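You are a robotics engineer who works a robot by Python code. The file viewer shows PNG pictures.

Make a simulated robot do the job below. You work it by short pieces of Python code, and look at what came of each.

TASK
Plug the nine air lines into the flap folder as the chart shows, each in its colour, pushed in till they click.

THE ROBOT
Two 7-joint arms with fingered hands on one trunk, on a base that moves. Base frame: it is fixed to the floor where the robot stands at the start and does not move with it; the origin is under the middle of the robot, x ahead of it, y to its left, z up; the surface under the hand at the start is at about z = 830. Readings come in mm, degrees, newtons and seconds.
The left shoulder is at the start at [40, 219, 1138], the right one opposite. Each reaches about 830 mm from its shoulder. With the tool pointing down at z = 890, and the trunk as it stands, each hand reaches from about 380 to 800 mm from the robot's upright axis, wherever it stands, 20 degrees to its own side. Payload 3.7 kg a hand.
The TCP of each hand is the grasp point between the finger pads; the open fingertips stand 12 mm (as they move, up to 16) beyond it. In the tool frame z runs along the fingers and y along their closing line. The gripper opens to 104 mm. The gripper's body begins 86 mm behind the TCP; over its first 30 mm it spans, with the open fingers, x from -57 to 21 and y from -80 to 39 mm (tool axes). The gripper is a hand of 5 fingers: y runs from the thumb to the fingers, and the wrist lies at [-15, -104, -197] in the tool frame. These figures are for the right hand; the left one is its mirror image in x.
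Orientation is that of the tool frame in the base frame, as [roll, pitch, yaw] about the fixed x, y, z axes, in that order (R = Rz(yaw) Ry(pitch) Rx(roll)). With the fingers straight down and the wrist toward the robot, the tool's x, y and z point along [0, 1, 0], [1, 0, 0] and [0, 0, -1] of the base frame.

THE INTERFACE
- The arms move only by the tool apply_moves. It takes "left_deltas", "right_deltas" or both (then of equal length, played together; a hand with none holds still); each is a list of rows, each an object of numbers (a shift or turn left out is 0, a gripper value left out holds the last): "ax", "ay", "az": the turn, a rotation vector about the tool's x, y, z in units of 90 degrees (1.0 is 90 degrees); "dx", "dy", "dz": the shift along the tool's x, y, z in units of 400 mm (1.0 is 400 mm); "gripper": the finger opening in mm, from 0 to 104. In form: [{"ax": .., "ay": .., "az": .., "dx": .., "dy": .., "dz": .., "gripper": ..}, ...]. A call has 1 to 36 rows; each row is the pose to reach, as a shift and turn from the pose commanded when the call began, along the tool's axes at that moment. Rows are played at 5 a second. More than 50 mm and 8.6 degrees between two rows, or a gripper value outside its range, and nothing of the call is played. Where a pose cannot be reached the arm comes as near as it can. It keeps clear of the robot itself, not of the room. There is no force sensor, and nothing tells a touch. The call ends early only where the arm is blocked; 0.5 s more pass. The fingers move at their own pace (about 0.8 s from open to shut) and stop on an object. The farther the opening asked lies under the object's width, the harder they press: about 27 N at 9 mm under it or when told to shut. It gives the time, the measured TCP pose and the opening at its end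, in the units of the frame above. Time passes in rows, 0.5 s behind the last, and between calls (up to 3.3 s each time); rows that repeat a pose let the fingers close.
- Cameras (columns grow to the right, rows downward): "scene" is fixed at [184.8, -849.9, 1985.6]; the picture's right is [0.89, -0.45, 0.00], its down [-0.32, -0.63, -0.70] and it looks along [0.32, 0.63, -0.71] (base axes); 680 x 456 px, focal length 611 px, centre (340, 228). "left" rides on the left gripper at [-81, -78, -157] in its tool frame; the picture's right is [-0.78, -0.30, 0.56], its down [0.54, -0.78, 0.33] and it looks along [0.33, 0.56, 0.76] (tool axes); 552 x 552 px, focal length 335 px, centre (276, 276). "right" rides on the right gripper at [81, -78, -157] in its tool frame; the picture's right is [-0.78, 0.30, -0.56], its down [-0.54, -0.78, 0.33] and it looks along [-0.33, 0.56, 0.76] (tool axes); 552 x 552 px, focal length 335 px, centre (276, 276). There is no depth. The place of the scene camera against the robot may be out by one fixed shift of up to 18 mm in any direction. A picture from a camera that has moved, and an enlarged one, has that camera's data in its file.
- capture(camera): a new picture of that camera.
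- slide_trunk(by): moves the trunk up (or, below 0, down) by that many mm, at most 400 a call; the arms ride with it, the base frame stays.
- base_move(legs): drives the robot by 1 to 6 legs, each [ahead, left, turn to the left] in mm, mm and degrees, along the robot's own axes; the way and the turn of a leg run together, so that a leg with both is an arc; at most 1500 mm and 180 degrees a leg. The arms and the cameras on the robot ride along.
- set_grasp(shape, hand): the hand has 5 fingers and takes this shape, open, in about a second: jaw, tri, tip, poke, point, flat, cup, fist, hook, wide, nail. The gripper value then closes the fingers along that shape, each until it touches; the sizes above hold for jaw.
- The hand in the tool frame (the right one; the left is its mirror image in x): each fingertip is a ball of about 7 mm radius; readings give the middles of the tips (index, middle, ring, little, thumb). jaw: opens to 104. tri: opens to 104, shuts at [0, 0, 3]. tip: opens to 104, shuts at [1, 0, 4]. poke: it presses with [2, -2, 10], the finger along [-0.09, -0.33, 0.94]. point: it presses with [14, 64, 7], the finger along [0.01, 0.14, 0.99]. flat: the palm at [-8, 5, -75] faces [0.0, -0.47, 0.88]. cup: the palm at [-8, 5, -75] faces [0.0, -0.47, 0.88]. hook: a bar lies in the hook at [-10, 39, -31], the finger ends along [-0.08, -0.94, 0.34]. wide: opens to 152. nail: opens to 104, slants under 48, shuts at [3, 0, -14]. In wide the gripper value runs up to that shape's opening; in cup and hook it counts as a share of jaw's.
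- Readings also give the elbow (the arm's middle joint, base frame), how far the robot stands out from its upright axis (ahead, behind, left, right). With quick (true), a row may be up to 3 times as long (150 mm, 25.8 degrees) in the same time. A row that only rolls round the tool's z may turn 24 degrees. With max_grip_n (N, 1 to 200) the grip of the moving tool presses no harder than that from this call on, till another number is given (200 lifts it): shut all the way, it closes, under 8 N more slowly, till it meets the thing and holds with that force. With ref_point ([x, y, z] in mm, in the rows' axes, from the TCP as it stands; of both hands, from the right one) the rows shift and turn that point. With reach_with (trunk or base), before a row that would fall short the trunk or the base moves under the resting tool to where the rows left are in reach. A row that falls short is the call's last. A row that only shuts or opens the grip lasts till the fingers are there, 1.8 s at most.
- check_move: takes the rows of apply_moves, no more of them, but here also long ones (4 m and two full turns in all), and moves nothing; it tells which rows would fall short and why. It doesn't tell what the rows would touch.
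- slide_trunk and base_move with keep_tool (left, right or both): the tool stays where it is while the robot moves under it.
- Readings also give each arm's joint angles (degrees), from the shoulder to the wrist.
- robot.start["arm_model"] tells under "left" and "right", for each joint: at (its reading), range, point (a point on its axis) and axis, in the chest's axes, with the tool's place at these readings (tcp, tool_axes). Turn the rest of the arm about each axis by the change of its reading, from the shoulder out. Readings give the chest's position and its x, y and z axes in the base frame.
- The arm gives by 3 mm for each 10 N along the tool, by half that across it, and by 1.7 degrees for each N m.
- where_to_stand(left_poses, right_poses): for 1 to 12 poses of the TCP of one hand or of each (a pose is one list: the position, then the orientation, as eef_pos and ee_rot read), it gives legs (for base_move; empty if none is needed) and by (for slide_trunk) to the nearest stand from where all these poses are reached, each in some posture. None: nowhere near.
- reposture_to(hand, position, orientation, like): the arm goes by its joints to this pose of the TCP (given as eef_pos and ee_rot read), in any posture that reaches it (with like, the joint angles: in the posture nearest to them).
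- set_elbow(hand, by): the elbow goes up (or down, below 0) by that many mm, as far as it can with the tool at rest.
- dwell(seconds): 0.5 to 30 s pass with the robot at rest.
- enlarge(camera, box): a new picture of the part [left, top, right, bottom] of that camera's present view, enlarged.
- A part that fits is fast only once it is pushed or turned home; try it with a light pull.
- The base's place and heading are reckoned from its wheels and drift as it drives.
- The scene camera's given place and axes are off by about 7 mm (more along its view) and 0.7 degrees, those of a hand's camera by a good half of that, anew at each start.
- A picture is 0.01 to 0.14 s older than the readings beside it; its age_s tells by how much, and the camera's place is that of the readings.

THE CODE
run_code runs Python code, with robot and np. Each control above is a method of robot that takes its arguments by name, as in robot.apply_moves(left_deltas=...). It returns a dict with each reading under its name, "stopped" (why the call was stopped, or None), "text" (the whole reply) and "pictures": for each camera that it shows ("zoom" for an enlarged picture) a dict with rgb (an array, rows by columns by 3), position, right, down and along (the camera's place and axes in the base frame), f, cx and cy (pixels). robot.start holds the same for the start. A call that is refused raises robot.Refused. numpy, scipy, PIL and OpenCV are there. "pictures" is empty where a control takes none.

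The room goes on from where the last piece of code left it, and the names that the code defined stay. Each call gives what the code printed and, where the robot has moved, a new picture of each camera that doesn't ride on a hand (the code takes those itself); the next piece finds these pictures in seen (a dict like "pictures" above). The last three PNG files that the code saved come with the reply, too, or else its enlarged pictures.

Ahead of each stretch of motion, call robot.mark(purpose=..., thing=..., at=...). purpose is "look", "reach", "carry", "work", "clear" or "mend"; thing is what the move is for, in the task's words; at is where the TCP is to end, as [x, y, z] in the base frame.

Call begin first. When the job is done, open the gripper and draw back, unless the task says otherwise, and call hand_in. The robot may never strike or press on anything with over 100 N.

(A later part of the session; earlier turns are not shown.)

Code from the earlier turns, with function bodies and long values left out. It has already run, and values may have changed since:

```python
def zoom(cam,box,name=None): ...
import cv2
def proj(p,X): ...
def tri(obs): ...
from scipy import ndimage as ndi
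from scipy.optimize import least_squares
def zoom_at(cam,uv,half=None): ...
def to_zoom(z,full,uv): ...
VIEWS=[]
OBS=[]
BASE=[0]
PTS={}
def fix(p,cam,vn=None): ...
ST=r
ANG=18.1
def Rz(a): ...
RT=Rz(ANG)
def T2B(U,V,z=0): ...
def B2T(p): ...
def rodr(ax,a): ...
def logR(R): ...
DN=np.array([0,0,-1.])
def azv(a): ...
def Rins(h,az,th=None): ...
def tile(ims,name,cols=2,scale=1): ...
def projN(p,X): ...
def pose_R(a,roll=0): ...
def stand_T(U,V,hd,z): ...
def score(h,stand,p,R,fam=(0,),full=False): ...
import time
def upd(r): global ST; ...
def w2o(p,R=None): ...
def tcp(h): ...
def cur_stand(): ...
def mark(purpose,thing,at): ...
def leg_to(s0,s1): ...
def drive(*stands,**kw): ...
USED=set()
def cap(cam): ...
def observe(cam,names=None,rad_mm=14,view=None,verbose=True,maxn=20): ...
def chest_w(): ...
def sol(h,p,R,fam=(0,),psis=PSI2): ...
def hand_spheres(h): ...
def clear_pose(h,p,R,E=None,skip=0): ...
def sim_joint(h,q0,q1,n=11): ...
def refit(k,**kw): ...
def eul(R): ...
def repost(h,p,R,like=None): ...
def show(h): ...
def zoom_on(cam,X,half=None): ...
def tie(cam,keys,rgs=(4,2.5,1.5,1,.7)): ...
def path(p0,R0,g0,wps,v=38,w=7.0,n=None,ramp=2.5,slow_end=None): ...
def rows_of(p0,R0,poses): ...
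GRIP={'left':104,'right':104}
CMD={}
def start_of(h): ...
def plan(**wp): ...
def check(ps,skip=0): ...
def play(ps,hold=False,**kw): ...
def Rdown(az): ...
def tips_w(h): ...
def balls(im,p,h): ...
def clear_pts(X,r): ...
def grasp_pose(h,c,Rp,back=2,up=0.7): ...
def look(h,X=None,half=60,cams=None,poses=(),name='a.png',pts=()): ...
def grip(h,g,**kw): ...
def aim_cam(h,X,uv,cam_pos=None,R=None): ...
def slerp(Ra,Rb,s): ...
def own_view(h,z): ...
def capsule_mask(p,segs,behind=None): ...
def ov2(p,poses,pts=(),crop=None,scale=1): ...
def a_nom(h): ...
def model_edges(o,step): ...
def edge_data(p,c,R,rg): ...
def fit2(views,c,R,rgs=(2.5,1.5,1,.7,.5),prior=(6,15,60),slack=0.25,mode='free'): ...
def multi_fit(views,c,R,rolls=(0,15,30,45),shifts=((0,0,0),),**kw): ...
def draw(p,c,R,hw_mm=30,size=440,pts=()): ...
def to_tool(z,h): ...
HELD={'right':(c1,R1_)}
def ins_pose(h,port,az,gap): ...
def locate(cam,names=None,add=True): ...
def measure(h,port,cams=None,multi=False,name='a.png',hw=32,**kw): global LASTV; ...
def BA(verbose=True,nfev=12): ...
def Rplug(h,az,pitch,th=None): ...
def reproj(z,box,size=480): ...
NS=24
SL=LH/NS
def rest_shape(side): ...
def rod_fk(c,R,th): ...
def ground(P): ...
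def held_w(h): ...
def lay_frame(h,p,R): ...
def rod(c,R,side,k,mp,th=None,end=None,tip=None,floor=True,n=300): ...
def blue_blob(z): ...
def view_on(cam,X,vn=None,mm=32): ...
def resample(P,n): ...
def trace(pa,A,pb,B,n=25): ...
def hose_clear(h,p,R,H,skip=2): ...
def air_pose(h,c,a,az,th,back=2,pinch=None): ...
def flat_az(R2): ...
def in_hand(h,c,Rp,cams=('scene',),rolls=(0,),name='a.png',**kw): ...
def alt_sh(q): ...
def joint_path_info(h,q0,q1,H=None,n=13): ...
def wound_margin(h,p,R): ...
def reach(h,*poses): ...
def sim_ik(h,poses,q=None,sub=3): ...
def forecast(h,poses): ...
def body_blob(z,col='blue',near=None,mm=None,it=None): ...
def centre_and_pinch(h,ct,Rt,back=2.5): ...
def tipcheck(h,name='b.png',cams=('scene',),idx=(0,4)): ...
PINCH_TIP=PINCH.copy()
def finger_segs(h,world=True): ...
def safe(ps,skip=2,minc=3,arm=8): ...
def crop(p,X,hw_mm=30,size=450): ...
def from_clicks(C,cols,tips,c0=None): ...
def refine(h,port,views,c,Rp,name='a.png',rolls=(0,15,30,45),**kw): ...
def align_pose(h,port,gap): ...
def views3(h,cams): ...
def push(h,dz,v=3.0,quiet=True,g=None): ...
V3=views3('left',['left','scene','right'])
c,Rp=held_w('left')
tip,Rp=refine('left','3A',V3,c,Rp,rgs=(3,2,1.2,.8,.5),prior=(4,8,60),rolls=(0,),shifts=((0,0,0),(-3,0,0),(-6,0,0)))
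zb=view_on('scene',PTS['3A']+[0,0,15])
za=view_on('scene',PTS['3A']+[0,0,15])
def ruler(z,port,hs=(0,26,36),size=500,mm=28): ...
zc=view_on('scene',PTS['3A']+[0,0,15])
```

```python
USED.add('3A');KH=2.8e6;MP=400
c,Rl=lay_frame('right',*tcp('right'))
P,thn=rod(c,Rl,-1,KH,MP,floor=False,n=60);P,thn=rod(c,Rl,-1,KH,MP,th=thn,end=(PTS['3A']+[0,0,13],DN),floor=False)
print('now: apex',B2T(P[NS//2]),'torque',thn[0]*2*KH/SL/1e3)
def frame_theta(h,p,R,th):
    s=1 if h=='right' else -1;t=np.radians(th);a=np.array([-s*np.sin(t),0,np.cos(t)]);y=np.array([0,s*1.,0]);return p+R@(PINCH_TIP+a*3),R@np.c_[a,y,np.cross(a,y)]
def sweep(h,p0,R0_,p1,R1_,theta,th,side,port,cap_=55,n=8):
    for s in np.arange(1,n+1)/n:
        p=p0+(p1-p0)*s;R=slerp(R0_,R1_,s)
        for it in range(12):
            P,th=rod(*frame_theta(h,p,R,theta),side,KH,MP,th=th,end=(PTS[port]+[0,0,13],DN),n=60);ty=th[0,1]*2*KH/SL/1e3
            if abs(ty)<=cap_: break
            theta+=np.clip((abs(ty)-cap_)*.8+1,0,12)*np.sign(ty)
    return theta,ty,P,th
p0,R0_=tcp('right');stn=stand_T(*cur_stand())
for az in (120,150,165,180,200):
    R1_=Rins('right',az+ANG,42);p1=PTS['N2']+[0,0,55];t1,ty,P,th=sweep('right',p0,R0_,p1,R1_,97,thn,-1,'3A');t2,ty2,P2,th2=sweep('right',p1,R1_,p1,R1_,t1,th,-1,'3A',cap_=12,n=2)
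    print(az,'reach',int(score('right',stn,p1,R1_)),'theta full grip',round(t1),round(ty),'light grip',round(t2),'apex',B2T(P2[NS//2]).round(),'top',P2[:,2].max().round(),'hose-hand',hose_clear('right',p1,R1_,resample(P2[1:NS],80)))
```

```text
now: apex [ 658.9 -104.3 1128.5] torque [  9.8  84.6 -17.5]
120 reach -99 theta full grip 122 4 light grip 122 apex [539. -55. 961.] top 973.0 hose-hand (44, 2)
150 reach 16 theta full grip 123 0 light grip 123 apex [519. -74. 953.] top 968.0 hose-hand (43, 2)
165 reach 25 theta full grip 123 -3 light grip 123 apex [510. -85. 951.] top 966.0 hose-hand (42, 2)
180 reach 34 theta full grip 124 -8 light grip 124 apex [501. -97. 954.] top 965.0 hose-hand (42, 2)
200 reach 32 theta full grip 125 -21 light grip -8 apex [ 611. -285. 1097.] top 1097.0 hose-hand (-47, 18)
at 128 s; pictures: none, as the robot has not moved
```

```python
for az in (120,150,165,180,200):
    R1_=Rins('right',az+ANG,42);p1=PTS['N2']+[0,0,45];t1,ty,P,th=sweep('right',p0,R0_,p1,R1_,97,thn,-1,'3A')
    for t in (100,80,60,42):
        P,th=rod(*frame_theta('right',p1,R1_,t),-1,KH,MP,th=th,end=(PTS['3A']+[0,0,13],DN),n=200)
    print(az,'torque',(th[0]*2*KH/SL/1e3).round(),'apex',B2T(P[NS//2]).round(),'top',P[:,2].max().round(),'hose-hand',hose_clear('right',p1,R1_,resample(P[1:NS],80)))
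PAIRS={'3A':'N2','4A':'L1','3B':'N1','4B':'L2','2A':'K1','1A':'M1','1B':'M2','2B':'K2','P':'AIR'}
for a,b in PAIRS.items():
    d=PTS[b]-PTS[a];d/=np.linalg.norm(d);out=[]
    for tw in (0,45,90):
        y=Rz(tw)@d;R=np.c_[DN,y,np.cross(DN,y)];c=PTS[a]+[0,0,13];P,th=rod(c,R,-1,KH,0,floor=False,n=5)
        P,th=rod(c,R,-1,KH*3,MP,th=th,end=(PTS[b]+[0,0,13],DN),floor=False,n=150);th[1,1]+=.1;P,th=rod(c,R,-1,KH,MP,th=th,end=(PTS[b]+[0,0,13],DN),n=300)
        m=(PTS[a]+PTS[b])/2;out.append((tw,'side',int((P[NS//2]-m)@np.cross([0,0,1],d)),'h',int(P[NS//2,2]-m[2]),(th[0]*2*KH/SL/1e3).round().tolist()))
    print(a,b,int(np.linalg.norm(PTS[b]-PTS[a])),out)
```

```text
120 torque [ -2. -13. -42.] apex [ 581. -229. 1114.] top 1114.0 hose-hand (18, 4)
150 torque [ -5. -34. -29.] apex [ 585. -247. 1111.] top 1111.0 hose-hand (9, 4)
165 torque [ -7. -41. -19.] apex [ 587. -256. 1108.] top 1108.0 hose-hand (11, 4)
180 torque [ -8. -45.  -7.] apex [ 589. -265. 1105.] top 1105.0 hose-hand (15, 15)
200 torque [-10. -45.  10.] apex [ 592. -277. 1099.] top 1099.0 hose-hand (-24, 18)
3A N2 288 [(0, 'side', 0, 'h', 220, [-0.0, 0.0, -40.0]), (45, 'side', -27, 'h', 217, [-5.0, -30.0, -27.0]), (90, 'side', -55, 'h', 207, [-9.0, -42.0, 5.0])]
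4A L1 296 [(0, 'side', 0, 'h', 217, [-0.0, 0.0, -42.0]), (45, 'side', -30, 'h', 213, [-5.0, -32.0, -28.0]), (90, 'side', -58, 'h', 202, [-9.0, -44.0, 5.0])]
3B N1 134 [(0, 'side', 0, 'h', 257, [-0.0, 0.0, -14.0]), (45, 'side', -2, 'h', 257, [-4.0, -12.0, -9.0]), (90, 'side', -7, 'h', 255, [-7.0, -17.0, 5.0])]
4B L2 331 [(0, 'side', 0, 'h', 201, [-0.0, 0.0, -50.0]), (45, 'side', -39, 'h', 194, [-4.0, -38.0, -33.0]), (90, 'side', -71, 'h', 175, [-8.0, -51.0, 5.0])]
2A K1 277 [(0, 'side', 0, 'h', 224, [0.0, 0.0, -38.0]), (45, 'side', -25, 'h', 221, [-5.0, -29.0, -25.0]), (90, 'side', -50, 'h', 213, [-9.0, -40.0, 5.0])]
1A M1 194 [(0, 'side', 0, 'h', 247, [0.0, 0.0, -23.0]), (45, 'side', -9, 'h', 246, [-4.0, -18.0, -15.0]), (90, 'side', -22, 'h', 244, [-8.0, -26.0, 5.0])]
1B M2 243 [(0, 'side', 0, 'h', 235, [0.0, 0.0, -31.0]), (45, 'side', -18, 'h', 233, [-5.0, -24.0, -21.0]), (90, 'side', -37, 'h', 228, [-9.0, -34.0, 5.0])]
2B K2 314 [(0, 'side', 0, 'h', 209, [-0.0, 0.0, -46.0]), (45, 'side', -34, 'h', 204, [-4.0, -35.0, -30.0]), (90, 'side', -65, 'h', 189, [-9.0, -47.0, 5.0])]
P AIR 115 [(0, 'side', 0, 'h', 256, [-0.0, 0.0, -13.0]), (45, 'side', 0, 'h', 255, [-3.0, -11.0, -8.0]), (90, 'side', 0, 'h', 253, [-6.0, -17.0, 5.0])]
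at 128 s; pictures: none, as the robot has not moved
```

```python
for pos,az in [((470,-330,1080),165),((440,-330,1060),150),((430,-360,1100),140),((480,-330,1000),165)]:
    R1_=Rins('right',az+ANG,35);p1=T2B(*pos);t1,ty,P,th=sweep('right',p0,R0_,p1,R1_,97,thn,-1,'3A',cap_=60)
    print(pos,az,'reach',int(score('right',stn,p1,R1_)),'theta',round(t1),'nodes',[(i*20,B2T(P[i]).round().tolist(),B2T((P[i+1]-P[i-1])/40).round(1).tolist()) for i in (5,8,10,12,16,20)])
```

```text
(470, -330, 1080) 165 reach 31 theta 122 nodes [(100, [423.0, -254.0, 1033.0], [0.4, 0.7, -0.6]), (160, [452.0, -217.0, 995.0], [0.5, 0.6, -0.7]), (200, [468.0, -193.0, 968.0], [0.4, 0.6, -0.7]), (240, [492.0, -171.0, 945.0], [0.9, 0.2, -0.1]), (320, [564.0, -188.0, 972.0], [1.0, -0.2, 0.2]), (400, [643.0, -193.0, 970.0], [1.0, 0.0, -0.3])]
(440, -330, 1060) 150 reach 15 theta 120 nodes [(100, [414.0, -237.0, 1025.0], [0.5, 0.7, -0.5]), (160, [449.0, -199.0, 995.0], [0.6, 0.6, -0.5]), (200, [468.0, -172.0, 971.0], [0.4, 0.7, -0.6]), (240, [494.0, -150.0, 952.0], [0.9, 0.2, -0.1]), (320, [565.0, -177.0, 974.0], [0.9, -0.3, 0.2]), (400, [643.0, -188.0, 970.0], [0.9, -0.1, -0.3])]
(430, -360, 1100) 140 reach 11 theta 122 nodes [(100, [417.0, -264.0, 1059.0], [0.5, 0.6, -0.6]), (160, [451.0, -229.0, 1024.0], [0.5, 0.6, -0.6]), (200, [468.0, -205.0, 997.0], [0.3, 0.6, -0.7]), (240, [490.0, -184.0, 972.0], [0.9, 0.2, -0.3]), (320, [566.0, -198.0, 987.0], [1.0, -0.1, 0.1]), (400, [645.0, -198.0, 975.0], [0.9, 0.1, -0.4])]
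(480, -330, 1000) 165 reach 31 theta 118 nodes [(100, [430.0, -242.0, 984.0], [0.3, 0.9, -0.3]), (160, [458.0, -191.0, 967.0], [0.5, 0.8, -0.3]), (200, [474.0, -157.0, 954.0], [0.4, 0.9, -0.3]), (240, [500.0, -129.0, 946.0], [0.9, 0.2, 0.0]), (320, [567.0, -164.0, 966.0], [0.9, -0.4, 0.2]), (400, [644.0, -184.0, 967.0], [1.0, -0.1, -0.3])]
at 128 s; pictures: none, as the robot has not moved
```

```python
p,R=start_of('left');pn=p-[0,0,4]
Rw=Rins('left',-90+ANG,60)
ps={'left':[(pn,R,0),(pn,R,42),(pn,R,42)]+path(pn,R,42,[(pn+T2B(-5,35,22),R,42,15),(T2B(660,-40,985),slerp(R,Rw,.4),42),(T2B(640,-10,1120),slerp(R,Rw,.8),42),(T2B(650,-70,1235),Rw,42)])}
if safe(ps,minc=0):
    mark('clear','blue air line at 3A',T2B(650,-70,1235));r=play(ps)
    tile([cap('right')['rgb'],cap('left')['rgb']],'b.png');z=view_on('scene',PTS['3A']+[0,0,15]);tile([ruler(z,'3A'),zoom('scene',[320,100,450,250])['rgb']],'a.png')
```

```text
left 20 rows {'table': 79, 'board': 26, 'chart': 111, 'wall': 322, 'plugs': -3} arm 97 q [ 87.  47. -49.  89. 103. -64.  56.] elbow [ 340.  214. 1140.] margin 48 max j2 55
NOT PLAYED
at 128 s; pictures: scene
```

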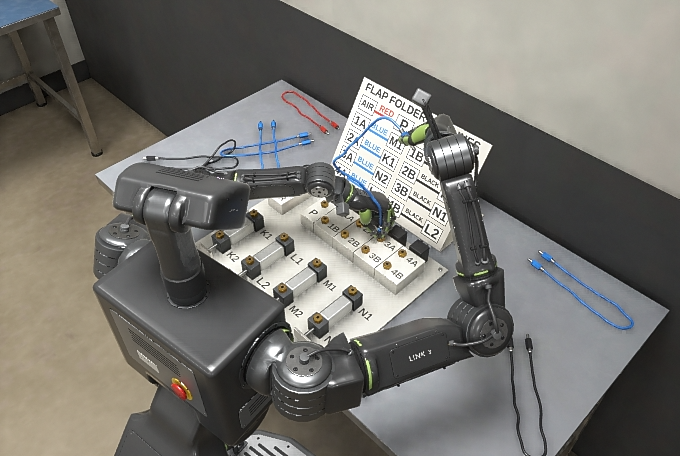

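```python
ps['left'].pop(2)
mark('clear','blue air line at 3A',T2B(650,-70,1235));r=play(ps)
tile([cap('right')['rgb'],cap('left')['rgb']],'b.png');z=view_on('scene',PTS['3A']+[0,0,15]);tile([ruler(z,'3A'),zoom('scene',[320,100,450,250])['rgb']],'a.png')
```

```text
left t 134.0 tcp [ 648.5  -70.3 1234.4] gap 42.8 q [ 86.  46. -48.  90. 103. -64.  56.] elbow [ 335.9  215.6 1140.9] chest z 1140.4
   err [-1.5 -0.3 -0.6] [ 0.3 -0.4 -0. ]
at 134 s; pictures: scene, b.png, a.png
```

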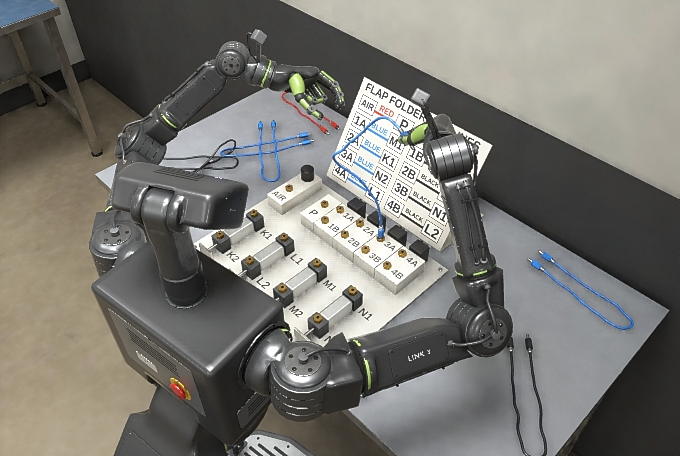

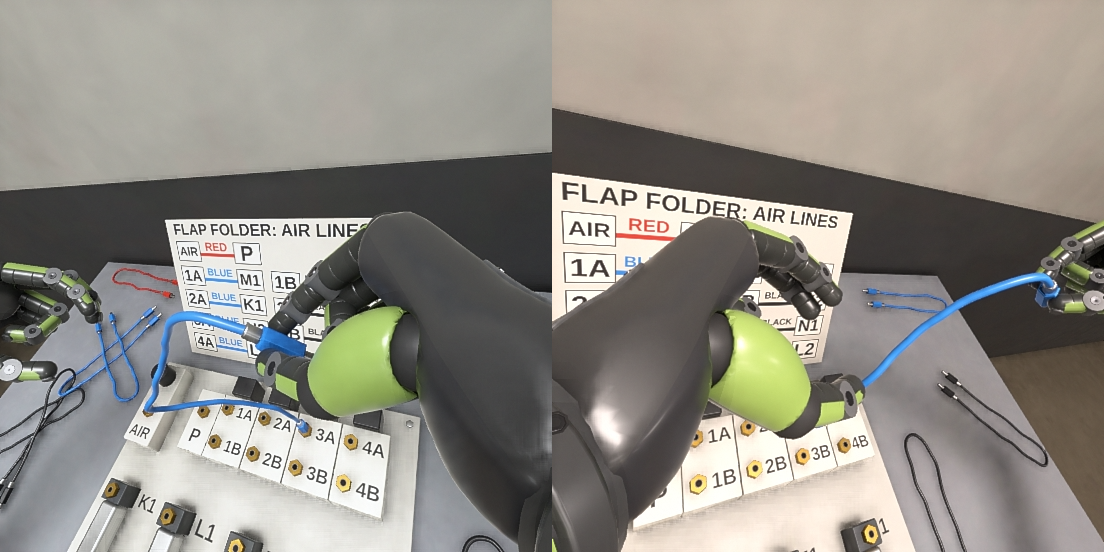

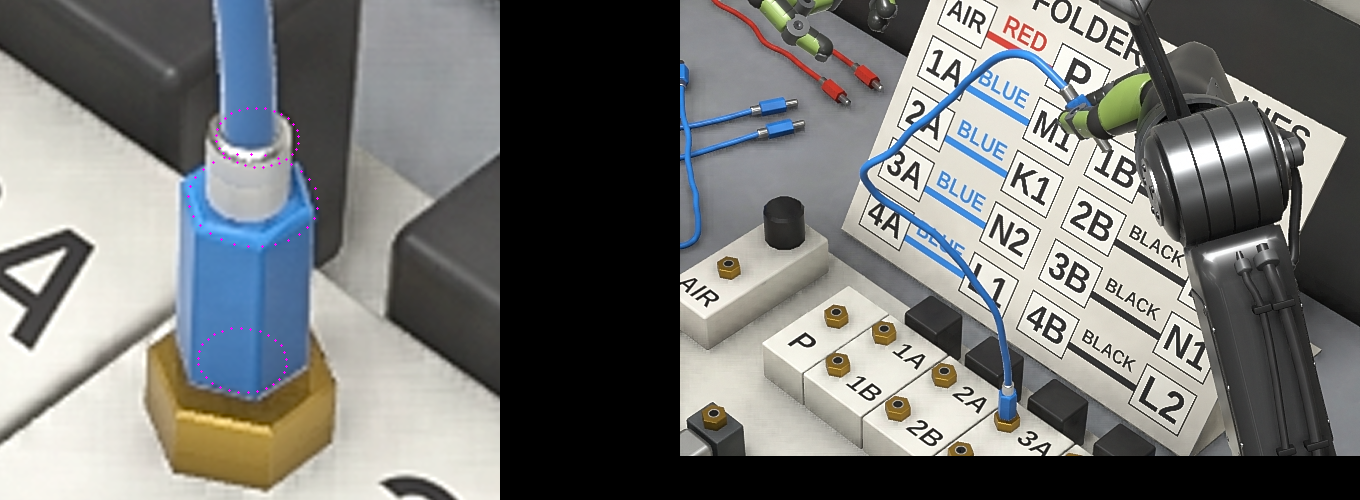

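```python
def seated(port,cams=('scene',),name='a.png',views=None):
    X=PTS[port]+[0,0,14.5];vs=views or [view_on(c,X,locate(c) if c!='scene' else None) for c in cams]
    for z in vs:
        if z.get('mask') is None: z['mask']=capsule_mask(z,[(PTS[port]-[0,0,3],PTS[port]-[0,0,14],4.2)])
    f=multi_fit(vs,X,pose_R(DN),shifts=((0,0,0),(-3,0,0)),rgs=(1.5,1,.6,.4),prior=(3,4,60));c,Rp=f[:2];front=c+Rp[:,0]*13-PTS[port]
    print(port,'body front minus port face',B2T(front).round(2).tolist(),'tilt',np.degrees(B2T(Rp[:,0])[:2]).round(1),'score',np.round(f[2]),'flats',flat_az(Rp)[0])
    ims=[draw(z,c+o,Rp,26,pts=[]) for z,o in zip(vs,f[3])]
    if name: tile(ims,name,len(ims))
    return ims
seated('3A',('scene','right'))
vl=locate('left');vr=locate('right');rf=fix(cap('right'),'right',vr);lf=fix(cap('left'),'left',vl);zs=fix(zoom('scene',[320,100,450,250]),'scene')
def snap(p,pts,col='blue',n=40,rg=6):
    im=np.asarray(p['rgb']).astype(np.float32);m={'blue':im[...,2]-im[...,0]-35,'red':im[...,0]-im[...,1]-50,'black':80-im.max(2)}[col];d=ndi.gaussian_filter(ndi.distance_transform_edt(m>0).astype(np.float32),1)
    P=resample(pts,n);T=np.gradient(P,axis=0);N=np.c_[T[:,1],-T[:,0]];N/=np.linalg.norm(N,axis=1)[:,None];s=np.arange(-rg,rg+.1,.25)
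    v=cv2.remap(d,(P[:,0,None]+N[:,0,None]*s-.5).astype(np.float32),(P[:,1,None]+N[:,1,None]*s-.5).astype(np.float32),cv2.INTER_LINEAR)*np.exp(-.5*(s/rg/1.5)**2)
    return P+N*np.where(v.max(1)>.3,s[v.argmax(1)],0)[:,None]
A=snap(zs,[(390,89),(370,65),(350,54),(325,57),(300,70),(280,92),(250,115),(222,138),(195,158),(185,175)])
B=snap(lf,[(492,281),(478,277),(445,287),(410,300),(385,316),(360,335),(335,358),(315,382)],rg=8)
Cc=snap(rf,[(246,328),(215,320),(185,316),(170,322),(165,345),(162,365),(156,385),(149,405)])
H3=trace(zs,A,rf,Cc,n=13);s=np.r_[0,np.cumsum(np.linalg.norm(np.diff(H3,axis=0),axis=1))]
for X,ss in zip(H3,s): u=proj(lf,X);print(int(ss),B2T(X),u,round(np.linalg.norm(resample(B,200)-u,axis=1).min(),1))
```

```text
right sees ['2A', '4A', '1B', '2B', '3B', '4B', 'P', 'K1', 'L1'] corr [-1.54, 0.24, 0.92, 0.12, -0.01, -0.14] maxres px 0.05
3A body front minus port face [-0.25, -0.11, 1.47] tilt [ 1.  -1.1] score [82. 79.] flats -127
left sees ['2A', '1B', '2B', '3B', '4B', 'N1'] corr [0.15, -0.55, -0.7, 0.03, 0.0, 0.07] maxres px 0.03
right sees ['2A', '4A', '1B', '2B', '3B', '4B', 'P', 'K1', 'L1'] corr [-1.53, 0.24, 0.92, 0.12, -0.01, -0.14] maxres px 0.05
0 [ 661.1 -260.5 1274.1] [496.9 283.4] 6.3
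14 [ 659.9 -246.6 1278. ] [492.4 281.2] 2.4
28 [ 658.4 -233.5 1283.9] [490.6 277.7] 0.6
49 [ 660.5 -214.1 1278.3] [467.5 279.9] 3.4
70 [ 659.6 -196.8 1265.5] [440.6 291.5] 2.0
93 [ 658.9 -182.8 1247.6] [411.7 307.2] 4.9
116 [ 657.8 -169.9 1229.2] [384.9 323. ] 4.0
136 [ 654.1 -158.5 1212.5] [363.3 339.6] 3.6
157 [ 650.2 -146.9 1195.7] [342.1 356.3] 1.1
177 [ 645.1 -134.8 1180.2] [322.4 373.3] 1.5
198 [ 640.9 -124.5 1162.1] [302.8 390.2] 14.6
221 [ 636.8 -109.9 1145.1] [279.8 406.7] 42.9
245 [ 634.1  -97.3 1125.5] [257.8 421.8] 69.6
at 134 s; pictures: a.png
```

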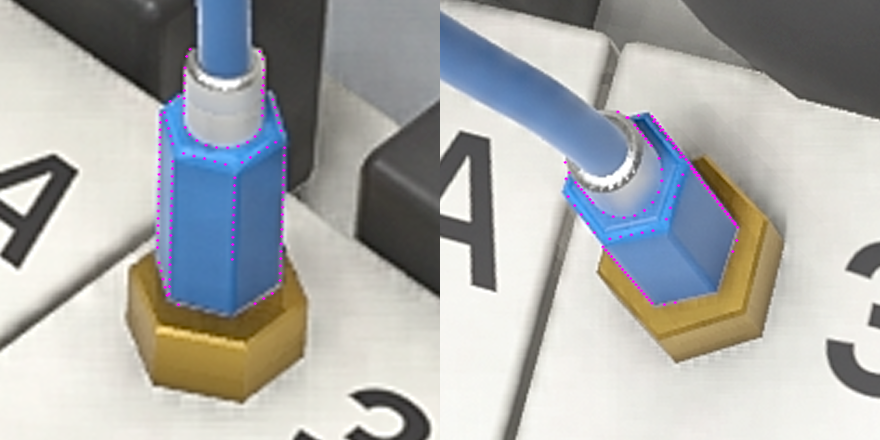

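```python
def tri_curve(obs,X0):
    out=[]
    Ps=[resample(P,300) for p,P in obs]
    for X in X0:
        def res(Y): 
            r=[]
            for (p,_),P in zip(obs,Ps):
                u=proj(p,Y);i=int(np.clip(np.linalg.norm(P-u,axis=1).argmin(),1,298));t=P[i+1]-P[i-1];t/=np.linalg.norm(t);r.append(((u-P[i])@np.array([t[1],-t[0]]))*((Y-p['position'])@p['along'])/p['f'])
            return np.r_[r,(Y-X)*.05]
        out.append(least_squares(res,X,diff_step=1e-4).x)
    return np.array(out)
Hs=tri_curve([(zs,A),(lf,B),(rf,Cc)],H3[5:10]);print(Hs@RT)
X=Hs[1:4].mean(0);t=Hs[3]-Hs[1];t/=np.linalg.norm(t);zt=T2B(-.1,-.8,-.55);zt-=t*(zt@t);zt/=np.linalg.norm(zt);Rg=np.c_[t,np.cross(zt,t),zt];pg=X-Rg@np.array([0,0,3.3])
ps=plan(left=[(pg-zt*35,Rg,36),(pg,Rg,36,16)])
if safe(ps):
    mark('reach','blue air line, to steady it for a regrip',pg);r=play(ps);tipcheck('left',idx=(0,1,4),cams=('scene',))
```

```text
[[ 662.2 -179.9 1244.5]
 [ 659.8 -166.6 1225.6]
 [ 657.  -158.2 1212.5]
 [ 650.7 -146.1 1194.8]
 [ 644.2 -135.3 1180.7]]
left 7 rows {'table': 362, 'board': 308, 'chart': 285, 'wall': 356, 'plugs': 280} arm 221 q [ 93.  35. -57.  87.  97. -70.  75.] elbow [ 383.  169. 1166.] margin 42 max j2 45
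left t 135.8 tcp [ 655.3 -153.5 1212. ] gap 36.2 q [ 94.  36. -58.  87.  98. -69.  76.] elbow [ 378.7  174.  1165.9] chest z 1136.6
   err [-0.8  0.7 -0.7] [-0.4  0.1  0.3]
at 136 s; pictures: scene, b.png
```

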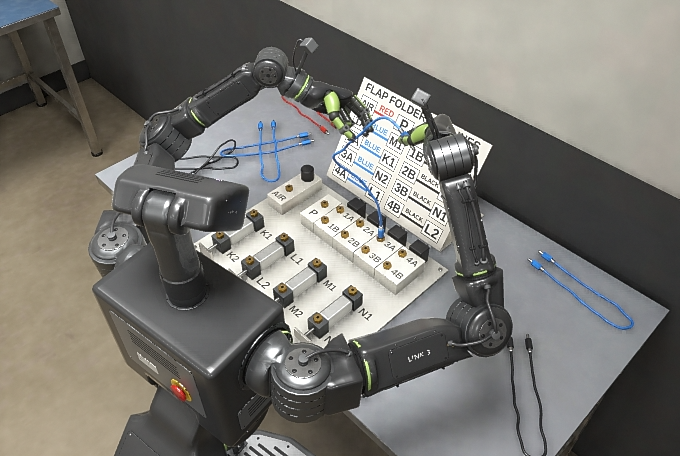

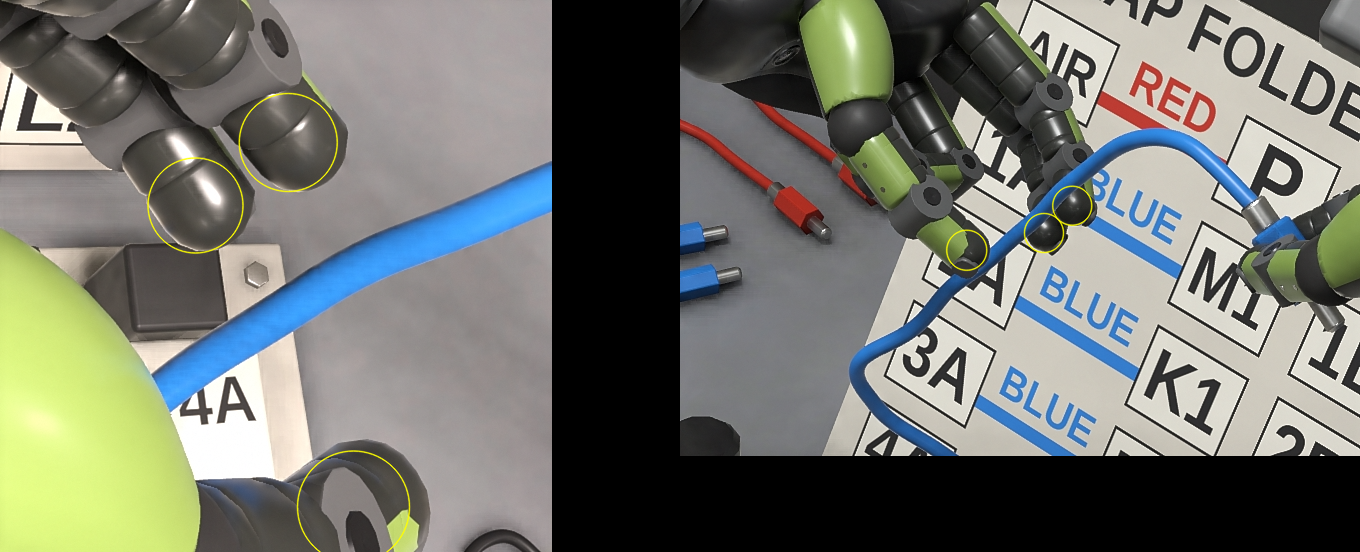

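```python
r=grip('left',0,max_grip_n=7.5);print(ST['left_fingertips']);tipcheck('left',idx=(0,1,4),cams=('scene',))
```

```text
left t 137.7 tcp [ 657.4 -155.  1213.4] gap 0.0 q [ 94.  35. -58.  87.  98. -69.  76.] elbow [ 379.8  168.7 1165.7] chest z 1136.6
   tips [-9.8, 4.0, 5.2] [-0.2, -13.1, 3.0]
[[-9.8, 4.0, 5.2], [8.5, 2.9, 4.4], [25.7, -7.3, -56.5], [36.3, -7.8, -63.0], [-0.2, -13.1, 3.0]]
at 138 s; pictures: scene, b.png
```

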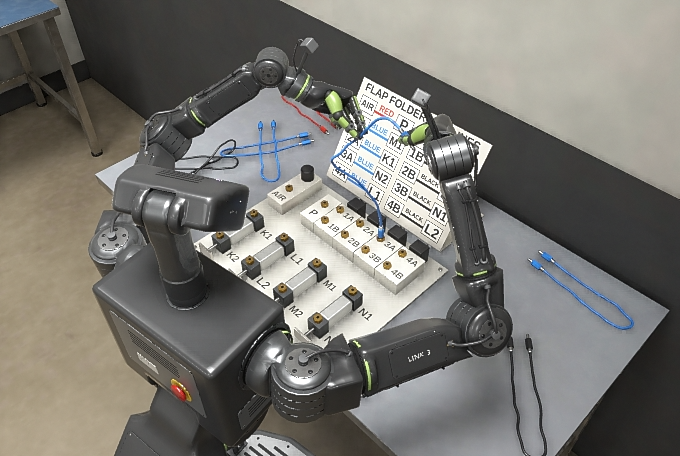

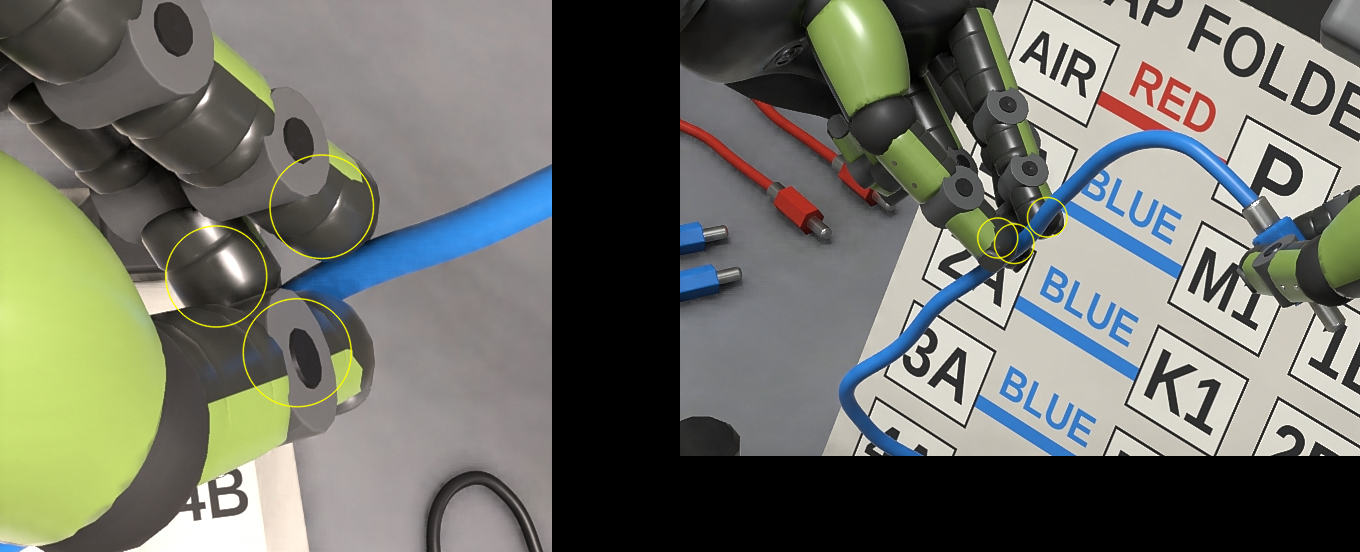

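```python
def cantilever(L,a0,k=KH,mp=MP,n=40):
    def shoot(k0):
        a=np.radians(a0);x=z=0;kap=k0;ds=L/n
        for i in range(n):
            x+=np.cos(a)*ds;z+=np.sin(a)*ds;a+=kap*ds;kap-=(mp+L-(i+.5)*ds)*np.cos(a)*ds/k
        return kap-mp*23*np.cos(a)/k,x+23*np.cos(a),z+23*np.sin(a),np.degrees(a)
    from scipy.optimize import brentq
    k0=brentq(lambda q:shoot(q)[0],0,(mp+L/2)*(L+23)/k*.75);return shoot(k0)[1:]
out,dn,ang=cantilever(128,12);print(out,dn,ang)
u=azv(-115+ANG);xl=-(u*np.cos(np.radians(12))+DN*np.sin(np.radians(12)));zl_=DN-xl*(DN@xl);zl_/=np.linalg.norm(zl_);Rl_=np.c_[xl,np.cross(zl_,xl),zl_];pl_=T2B(548,-180,1100)
A0=pl_+u*(out+8)+DN*(dn+4);print(B2T(A0))
Rr=Rins('right',140+ANG,35);pr=A0-u*6+[0,0,10]
ps=plan(left=[(pl_,Rl_,0)],right=[(pr,Rr,0)],v=30)
print([int(np.linalg.norm(a[0]-b[0])) for a,b in zip(ps['left'],ps['right'])])
def hands_gap(ps):
    m=[]
    for i in range(len(next(iter(ps.values())))):
        X={}
        for h in ('left','right'):
            p,R=ps[h][i][:2] if h in ps else tcp(h);S=hand_spheres(h);X[h]=(S[:,:3]@R.T+p,S[:,3])
        m.append((np.linalg.norm(X['left'][0][:,None]-X['right'][0][None],axis=2)-X['left'][1][:,None]-X['right'][1][None]).min())
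    return int(min(m))
print('hands gap',hands_gap(ps));ok=safe(ps)
```

```text
94.6733761297227 110.28231028349313 64.99719830353031
[ 504.6 -273.1  985.7]
[130, 126, 119, 114, 111, 109, 109, 111, 115, 120, 127, 135, 140, 142]
hands gap 60
left 14 rows {'table': 282, 'board': 231, 'chart': 285, 'wall': 359, 'plugs': 220} arm 236 q [108.  26. -77. 115.  76. -90.  52.] elbow [ 400.  123. 1232.] margin 25 max j2 35
right 14 rows {'table': 172, 'board': 121, 'chart': 291, 'wall': 361, 'plugs': 175} arm 100 q [ 48.  41. -33. 121.  88. -79.  32.] elbow [ 421. -641.  982.] margin 23 max j2 41
at 138 s; pictures: scene
```

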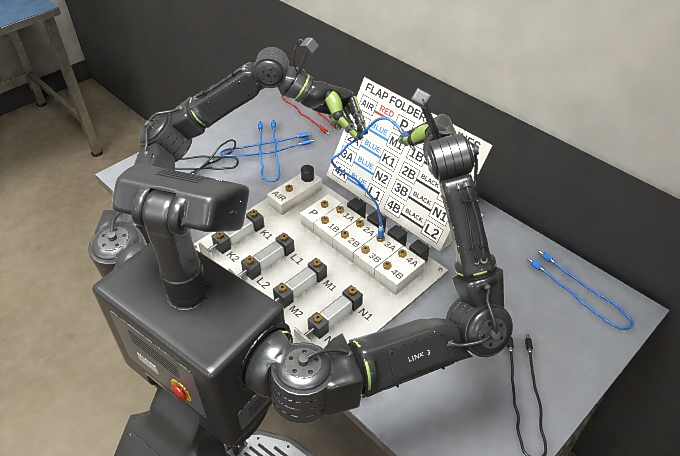

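```python
mark('carry','blue air line toward N2',pr)
r=play(ps);print(ST['left_fingertips'])
T=np.array(ST['left_fingertips'])
if T[0,1]-T[4,1]>14.5:
    p,R=tcp('right');ps={'right':[(p,R,45)]+path(p,R,45,[(p-azv(140+ANG)*45+[0,0,10],R,70)],v=25)}
    mark('mend','regrip of the blue plug',p);r=play(ps);upd(robot.set_grasp(shape='tri',hand='right'));GRIP['right']=104
tile([cap('right')['rgb'],cap('left')['rgb']],'b.png')
```

```text
left t 142.1 tcp [ 548.  -177.1 1100.3] gap 0.0 q [107.  26. -77. 116.  76. -91.  52.] elbow [ 400.9  121.6 1228.9] chest z 1140.5
   err [-0.   2.9  0.3] [ 0.4  0.2 -0.4]
right t 142.1 tcp [ 507.2 -267.6  995.9] gap 5.8 q [ 47.  41. -33. 121.  88. -79.  32.] elbow [ 417.9 -642.2  983.8] chest z 1140.5
   err [0.  0.  0.2] [ 0.3  0.2 -0.1]
[[-9.4, 2.3, 4.4], [9.1, 2.7, 3.6], [24.8, -3.6, -64.7], [36.7, -5.9, -70.2], [-0.2, -13.1, 3.0]]
right t 144.5 tcp [ 540.6 -296.1 1006.5] gap 71.9 q [ 49.  43. -30. 114.  94. -81.  24.] elbow [ 418.3 -649.6  995.3] chest z 1140.5
   err [-1.   0.4  0.6] [-0.   0.1  0.2]
at 146 s; pictures: scene, b.png
```

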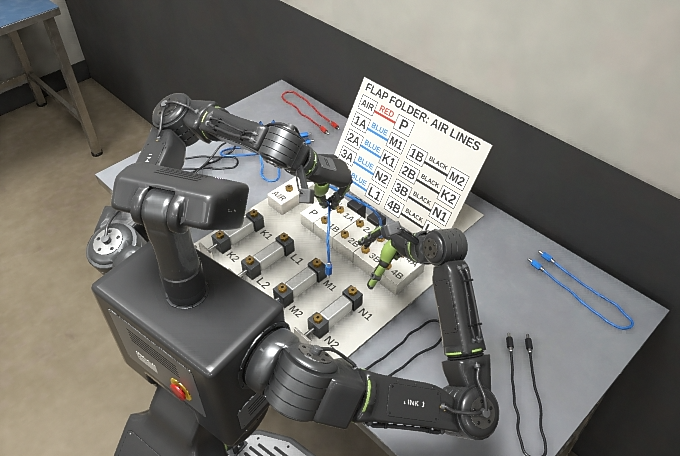

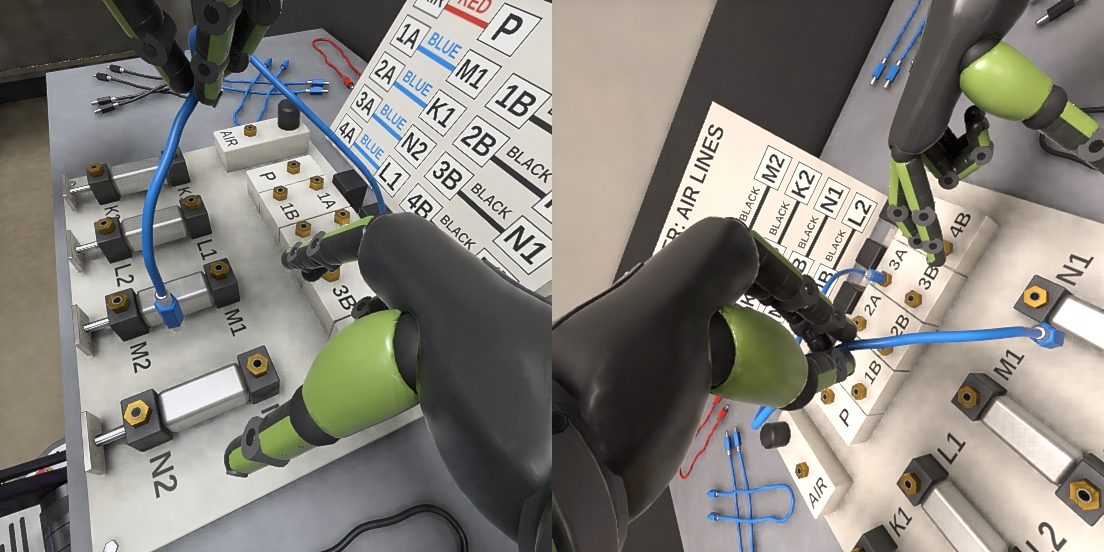

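```python
def find_plug(seeds,col='blue',a0=None,name='a.png',size=400,search=110):
    """seeds: {cam:(u,v)} rough body centre in the full pictures"""
    vn={c:(locate(c) if c!='scene' else None) for c in seeds};obs=[]
    for c,uv in seeds.items():
        full=cap(c);z=zoom_at(c,uv);z['base']=BASE[0];b=body_blob(z,col,to_zoom(z,full,uv),search if c!='scene' else 60);obs.append((fix(z,c,vn[c]),*b))
    X,e=tri(obs);vs=[view_on(c,X,vn[c]) for c in seeds];a0=DN if a0 is None else a0
    f=multi_fit(vs,X,pose_R(a0),rolls=(0,20,40),shifts=((0,0,0),(3,0,0)),rgs=(4,2.5,1.5,1,.7,.5),prior=(6,30,60));c,R=f[:2]
    print('blob',B2T(X),e,'plug',B2T(c),'axis',B2T(R[:,0]).round(2).tolist(),'score',np.round(f[2]),'flats',flat_az(R));tile([draw(z,c+o,R,size=size) for z,o in zip(vs,f[3])],name,len(vs));return c,R
c2,R2=find_plug({'right':(168,310),'left':(497,335),'scene':(329,270)},a0=DN+u*.35)
stn=stand_T(*cur_stand())
for az in (120,135,150,165,180): p,R=air_pose('right',c2,R2[:,0],az,35);print(az,int(score('right',stn,p,R)),int(score('right',stn,*air_pose('right',PTS['N2']+[0,0,14],DN,az,30))))
```

```text
right sees ['1A', '2A', '1B', '2B', 'P', 'K2', 'L1', 'L2', 'M1', 'M2', 'N1', 'N2', 'AIR'] corr [-2.55, 1.58, -0.26, 0.05, 0.05, -0.03] maxres px 0.05
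left sees ['1B', '3B', 'P', 'L1', 'M1', 'M2', 'N1', 'AIR'] corr [-0.51, -1.51, 1.32, 0.11, -0.05, 0.04] maxres px 0.05
blob [ 485.4 -235.9  972.3] [0.9, 1.6, 1.1] plug [ 486.1 -236.1  979.3] axis [-0.01, 0.01, -1.0] score [95. 85. 94.] flats [-128, -68, -8, 52, 112, 172]
120 8 -99
135 17 4
150 26 12
165 36 20
180 37 28
at 147 s; pictures: a.png
```

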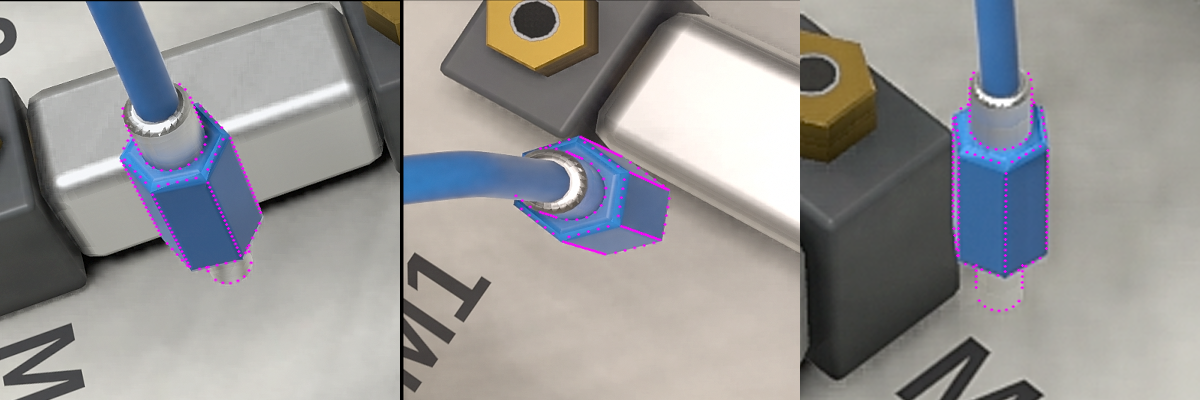

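```python
pg,Rg=air_pose('right',c2,R2[:,0],146,35,back=2.5)
ps=plan(right=[(pg-azv(146+ANG)*32+[0,0,8],Rg,34),(pg,Rg,30,14)]);print('hands gap',hands_gap(ps))
def report(h,ct,Rt):
    T=np.array(ST[h+'_fingertips']);a=Rt[:,0];n=np.cross(a,[0,1,0]);n/=np.linalg.norm(n)
    print('   ',{nm:[round(float((T[i]-ct)@a),1),round(float((T[i]-ct)@n),1),round(float((T[i]-ct)[1]),1)] for nm,i in (('index',0),('middle',1),('thumb',4))})
if safe(ps):
    mark('reach','second plug of the blue air line',pg);r=play(ps);ct,Rt=in_hand('right',c2,R2,cams=('left',));report('right',ct,Rt)
```

```text
hands gap 51
right 6 rows {'table': 159, 'board': 105, 'chart': 269, 'wall': 443, 'plugs': 157} arm 90 q [ 47.  36. -37. 120.  87. -79.  29.] elbow [ 429. -616.  972.] margin 24 max j2 41
right t 148.3 tcp [ 486.3 -237.9  984.7] gap 32.0 q [ 47.  36. -37. 120.  88. -79.  29.] elbow [ 424.5 -617.7  974.9] chest z 1140.5
   err [-1.4 -0.7  0.3] [-0.4 -0.   0.2]
in hand [-1.9  2.6  3.3] theta 34.7 ay -1.0 | pinch is back 1.2 off-axis 1.5 side 2.6 score [82. 72.] off [[-0.0, 0.0, -0.0], [1.8, -0.9, 1.9]]
    {'index': [-5.6, -8.1, 16.3], 'middle': [3.4, 6.9, 15.5], 'thumb': [-1.6, -1.0, -22.5]}
at 148 s; pictures: scene, a.png
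```

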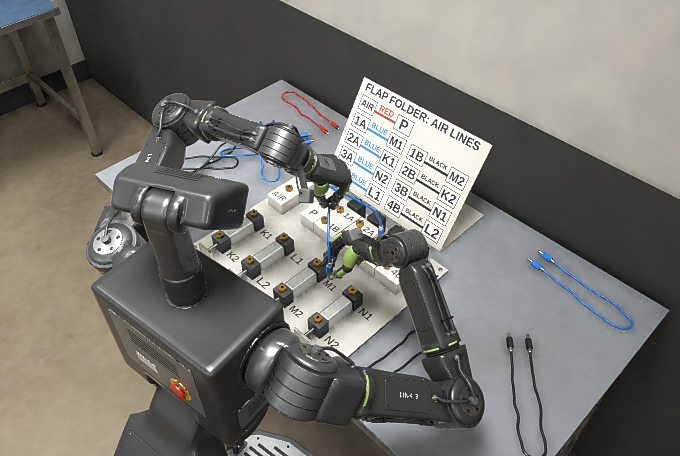

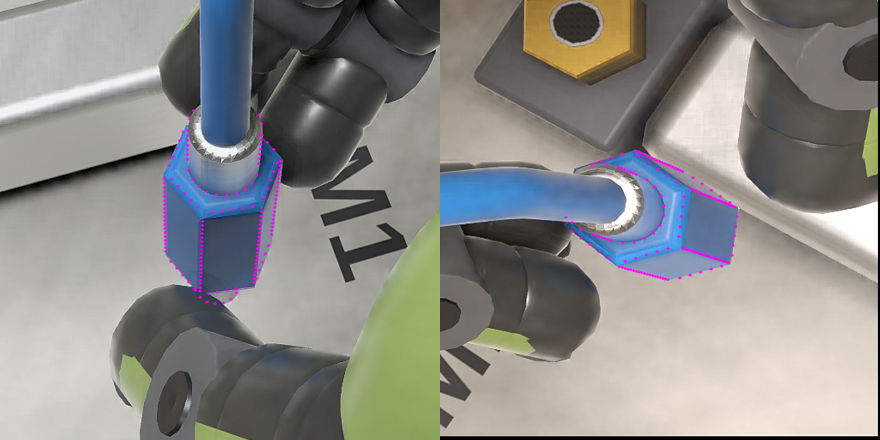

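```python
r=grip('right',0,max_grip_n=7.5);print(ST['right_fingertips'])
HELD['right']=(ct,Rt);ct,Rt=in_hand('right',*held_w('right'),cams=('left','scene'),rolls=(0,20,40));report('right',ct,Rt);HELD['right']=(ct,Rt)
```

```text
right t 149.7 tcp [ 486.3 -237.9  984.7] gap 8.8 q [ 47.  36. -37. 120.  88. -79.  29.] elbow [ 424.5 -617.7  974.9] chest z 1140.5
   tips [9.2, 11.8, 3.9] [-0.4, -10.6, 3.0]
[[9.2, 11.8, 3.9], [-9.6, 10.7, 4.3], [-25.3, -7.3, -56.9], [-36.7, -8.6, -63.7], [-0.4, -10.6, 3.0]]
in hand [-1.2  0.8  3.6] theta 29.9 ay -2.0 | pinch is back 1.0 off-axis 0.8 side 0.8 score [52. 33. 47.] off [[-0.0, 0.0, -0.0], [0.4, 0.6, -0.1], [0.5, -1.3, 2.0]]
    {'index': [-5.3, -9.1, 11.0], 'middle': [4.5, 7.0, 9.9], 'thumb': [-0.5, -0.4, -11.4]}
at 150 s; pictures: scene, a.png
```

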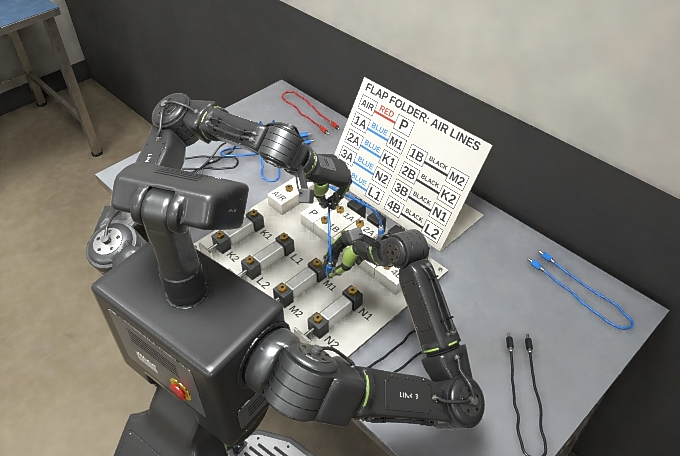

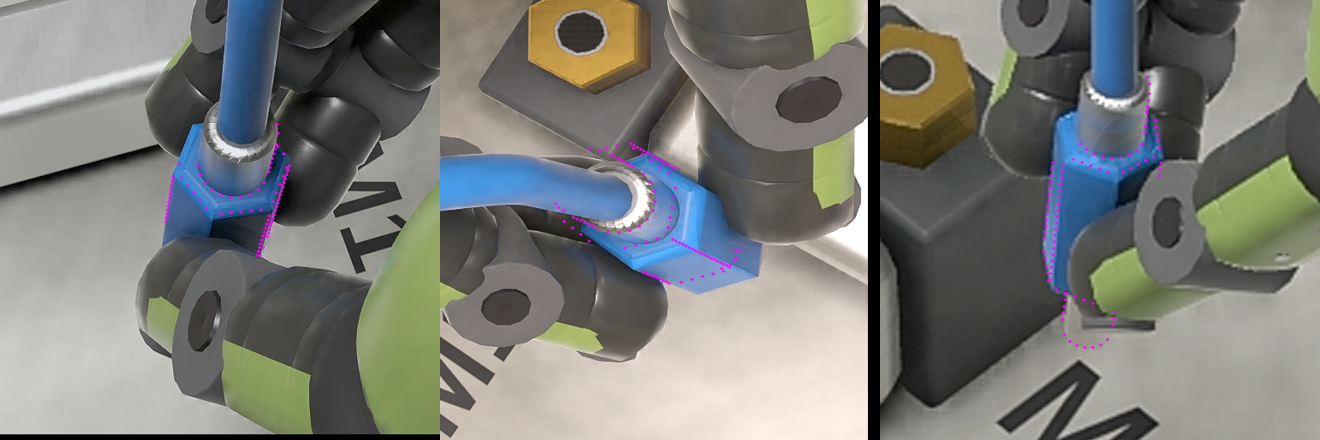

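```python
def dedupe():
    seen_={};keep=[]
    for o in OBS:
        v=VIEWS[o[0]];k=(v['cam'],v['base'],tuple((v['pos']/6).round())) if v['cam']!='scene' else 0
        if seen_.setdefault(k,o[0])==o[0] or o[1][0]=='t': keep.append(o)
    OBS[:]=keep
dedupe();VSIG=np.array([1.,1.,1.,.12,.12,.12]);t0=time.time();BA();print(time.time()-t0,len(OBS))
def free_px(h,uv):
    u,v=uv;u=u if h=='left' else 552-u
    return 40<u<520 and 35<v<520 and (u>335 or v<195)
def spectate(h,X,az_rng,el_rng=(25,42),dist=(300,450),H=None,n=1500,seed=0,minc=45,R_ref=None,other=None,wrot=1.5):
    g=np.random.default_rng(seed);p0,R0_=tcp(h);R_ref=R0_ if R_ref is None else R_ref;stn=stand_T(*cur_stand());out=[]
    for i in range(n):
        az=g.uniform(*az_rng);el=np.radians(g.uniform(*el_rng));d=g.uniform(*dist);o=X+d*(azv(az+ANG)*np.cos(el)+np.array([0,0,np.sin(el)]))
        uv=(g.uniform(60,500),g.uniform(50,500))
        if not free_px(h,uv): continue
        R1_=rodr((X-o)/d,g.normal()*.35)@R_ref;p,R=aim_cam(h,X,uv,o,R1_)
        rot=np.degrees(np.linalg.norm(logR(R@R0_.T)));cost=np.linalg.norm(p-p0)+wrot*rot+.3*d+2*np.degrees(el);out.append((cost,p,R,uv,(round(az),round(np.degrees(el)),round(d)),rot))
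    out.sort(key=lambda a:a[0])
    for cost,p,R,uv,info,rot in out:
        if min(clear_pose(h,p,R).values())<minc: continue
        if H is not None and hose_clear(h,p,R,H,0)[0]<25: continue
        if other is not None and hands_gap({h:[(p,R)],('left' if h=='right' else 'right'):[other]})<60: continue
        sc=score(h,stn,p,R)
        if sc>15: print('spectator',B2T(p).round(),'uv',np.round(uv),'az,el,dist',info,'turn',round(rot),'reach',int(sc));return p,R
def arch(a,b,h=225,n=40):
    A,B=PTS[a]+[0,0,36],PTS[b]+[0,0,36];L=np.linalg.norm(B-A);h=np.interp(L,[110,200,290,335],[235,222,197,178]);s=np.linspace(0,np.pi,n)
    return A+np.outer((1-np.cos(s))/2,B-A)+np.outer(np.sin(s)*h,[0,0,1])
ph,Rh=ins_pose('right','N2',168,10)
lp,lR=spectate('left',PTS['N2']+[0,0,8],(85,125),H=arch('3A','N2'),other=(ph,Rh))
p,R=tcp('left')
ps=plan(left=[(p-R[:,2]*35,R,60,14),(lp,lR,60)],right=[(tcp('right')[0],None,0,1),(ph+[0,0,25]+T2B(15,5,0),Rh,0),(ph,Rh,0,14)])
ps={'left':[(p,R,50)]+ps['left'],'right':[(*tcp('right'),0)]+ps['right']};print(hands_gap(ps));ok=safe(ps)
```

```text
BA cost 41.6 n 277 h [881.8 881.8 827.2] {'scene': [-11.96, 1.17, -10.27, -0.5, -0.25, -0.16], 'left': [0.36, -1.21, -1.49, 0.3, 0.07, -0.04], 'right': [-3.33, -2.09, 2.53, -0.12, 0.07, 0.37]} drift [1.6, 1.66, -0.21] last vn [[-0.4, 1.0, -0.7, 0.0, 0.1, 0.0], [-0.0, -0.9, 0.9, 0.0, 0.0, 0.0]] maxres 1.4
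0.08683037757873535 165
spectator [ 520. -126. 1017.] uv [498. 457.] az,el,dist (97, 42, 333) turn 66 reach 20
53
left 16 rows {'table': 179, 'board': 126, 'chart': 310, 'wall': 480, 'plugs': 200} arm 135 q [ 40.  64. -47. 122. 125. -24. -19.] elbow [ 208.  255. 1037.] margin 15 max j2 65
right 16 rows {'table': 105, 'board': 51, 'chart': 301, 'wall': 470, 'plugs': 167} arm 68 q [ 41.  36. -41. 121.  93. -83.   3.] elbow [ 408. -619.  949.] margin 23 max j2 35
at 150 s; pictures: scene
```

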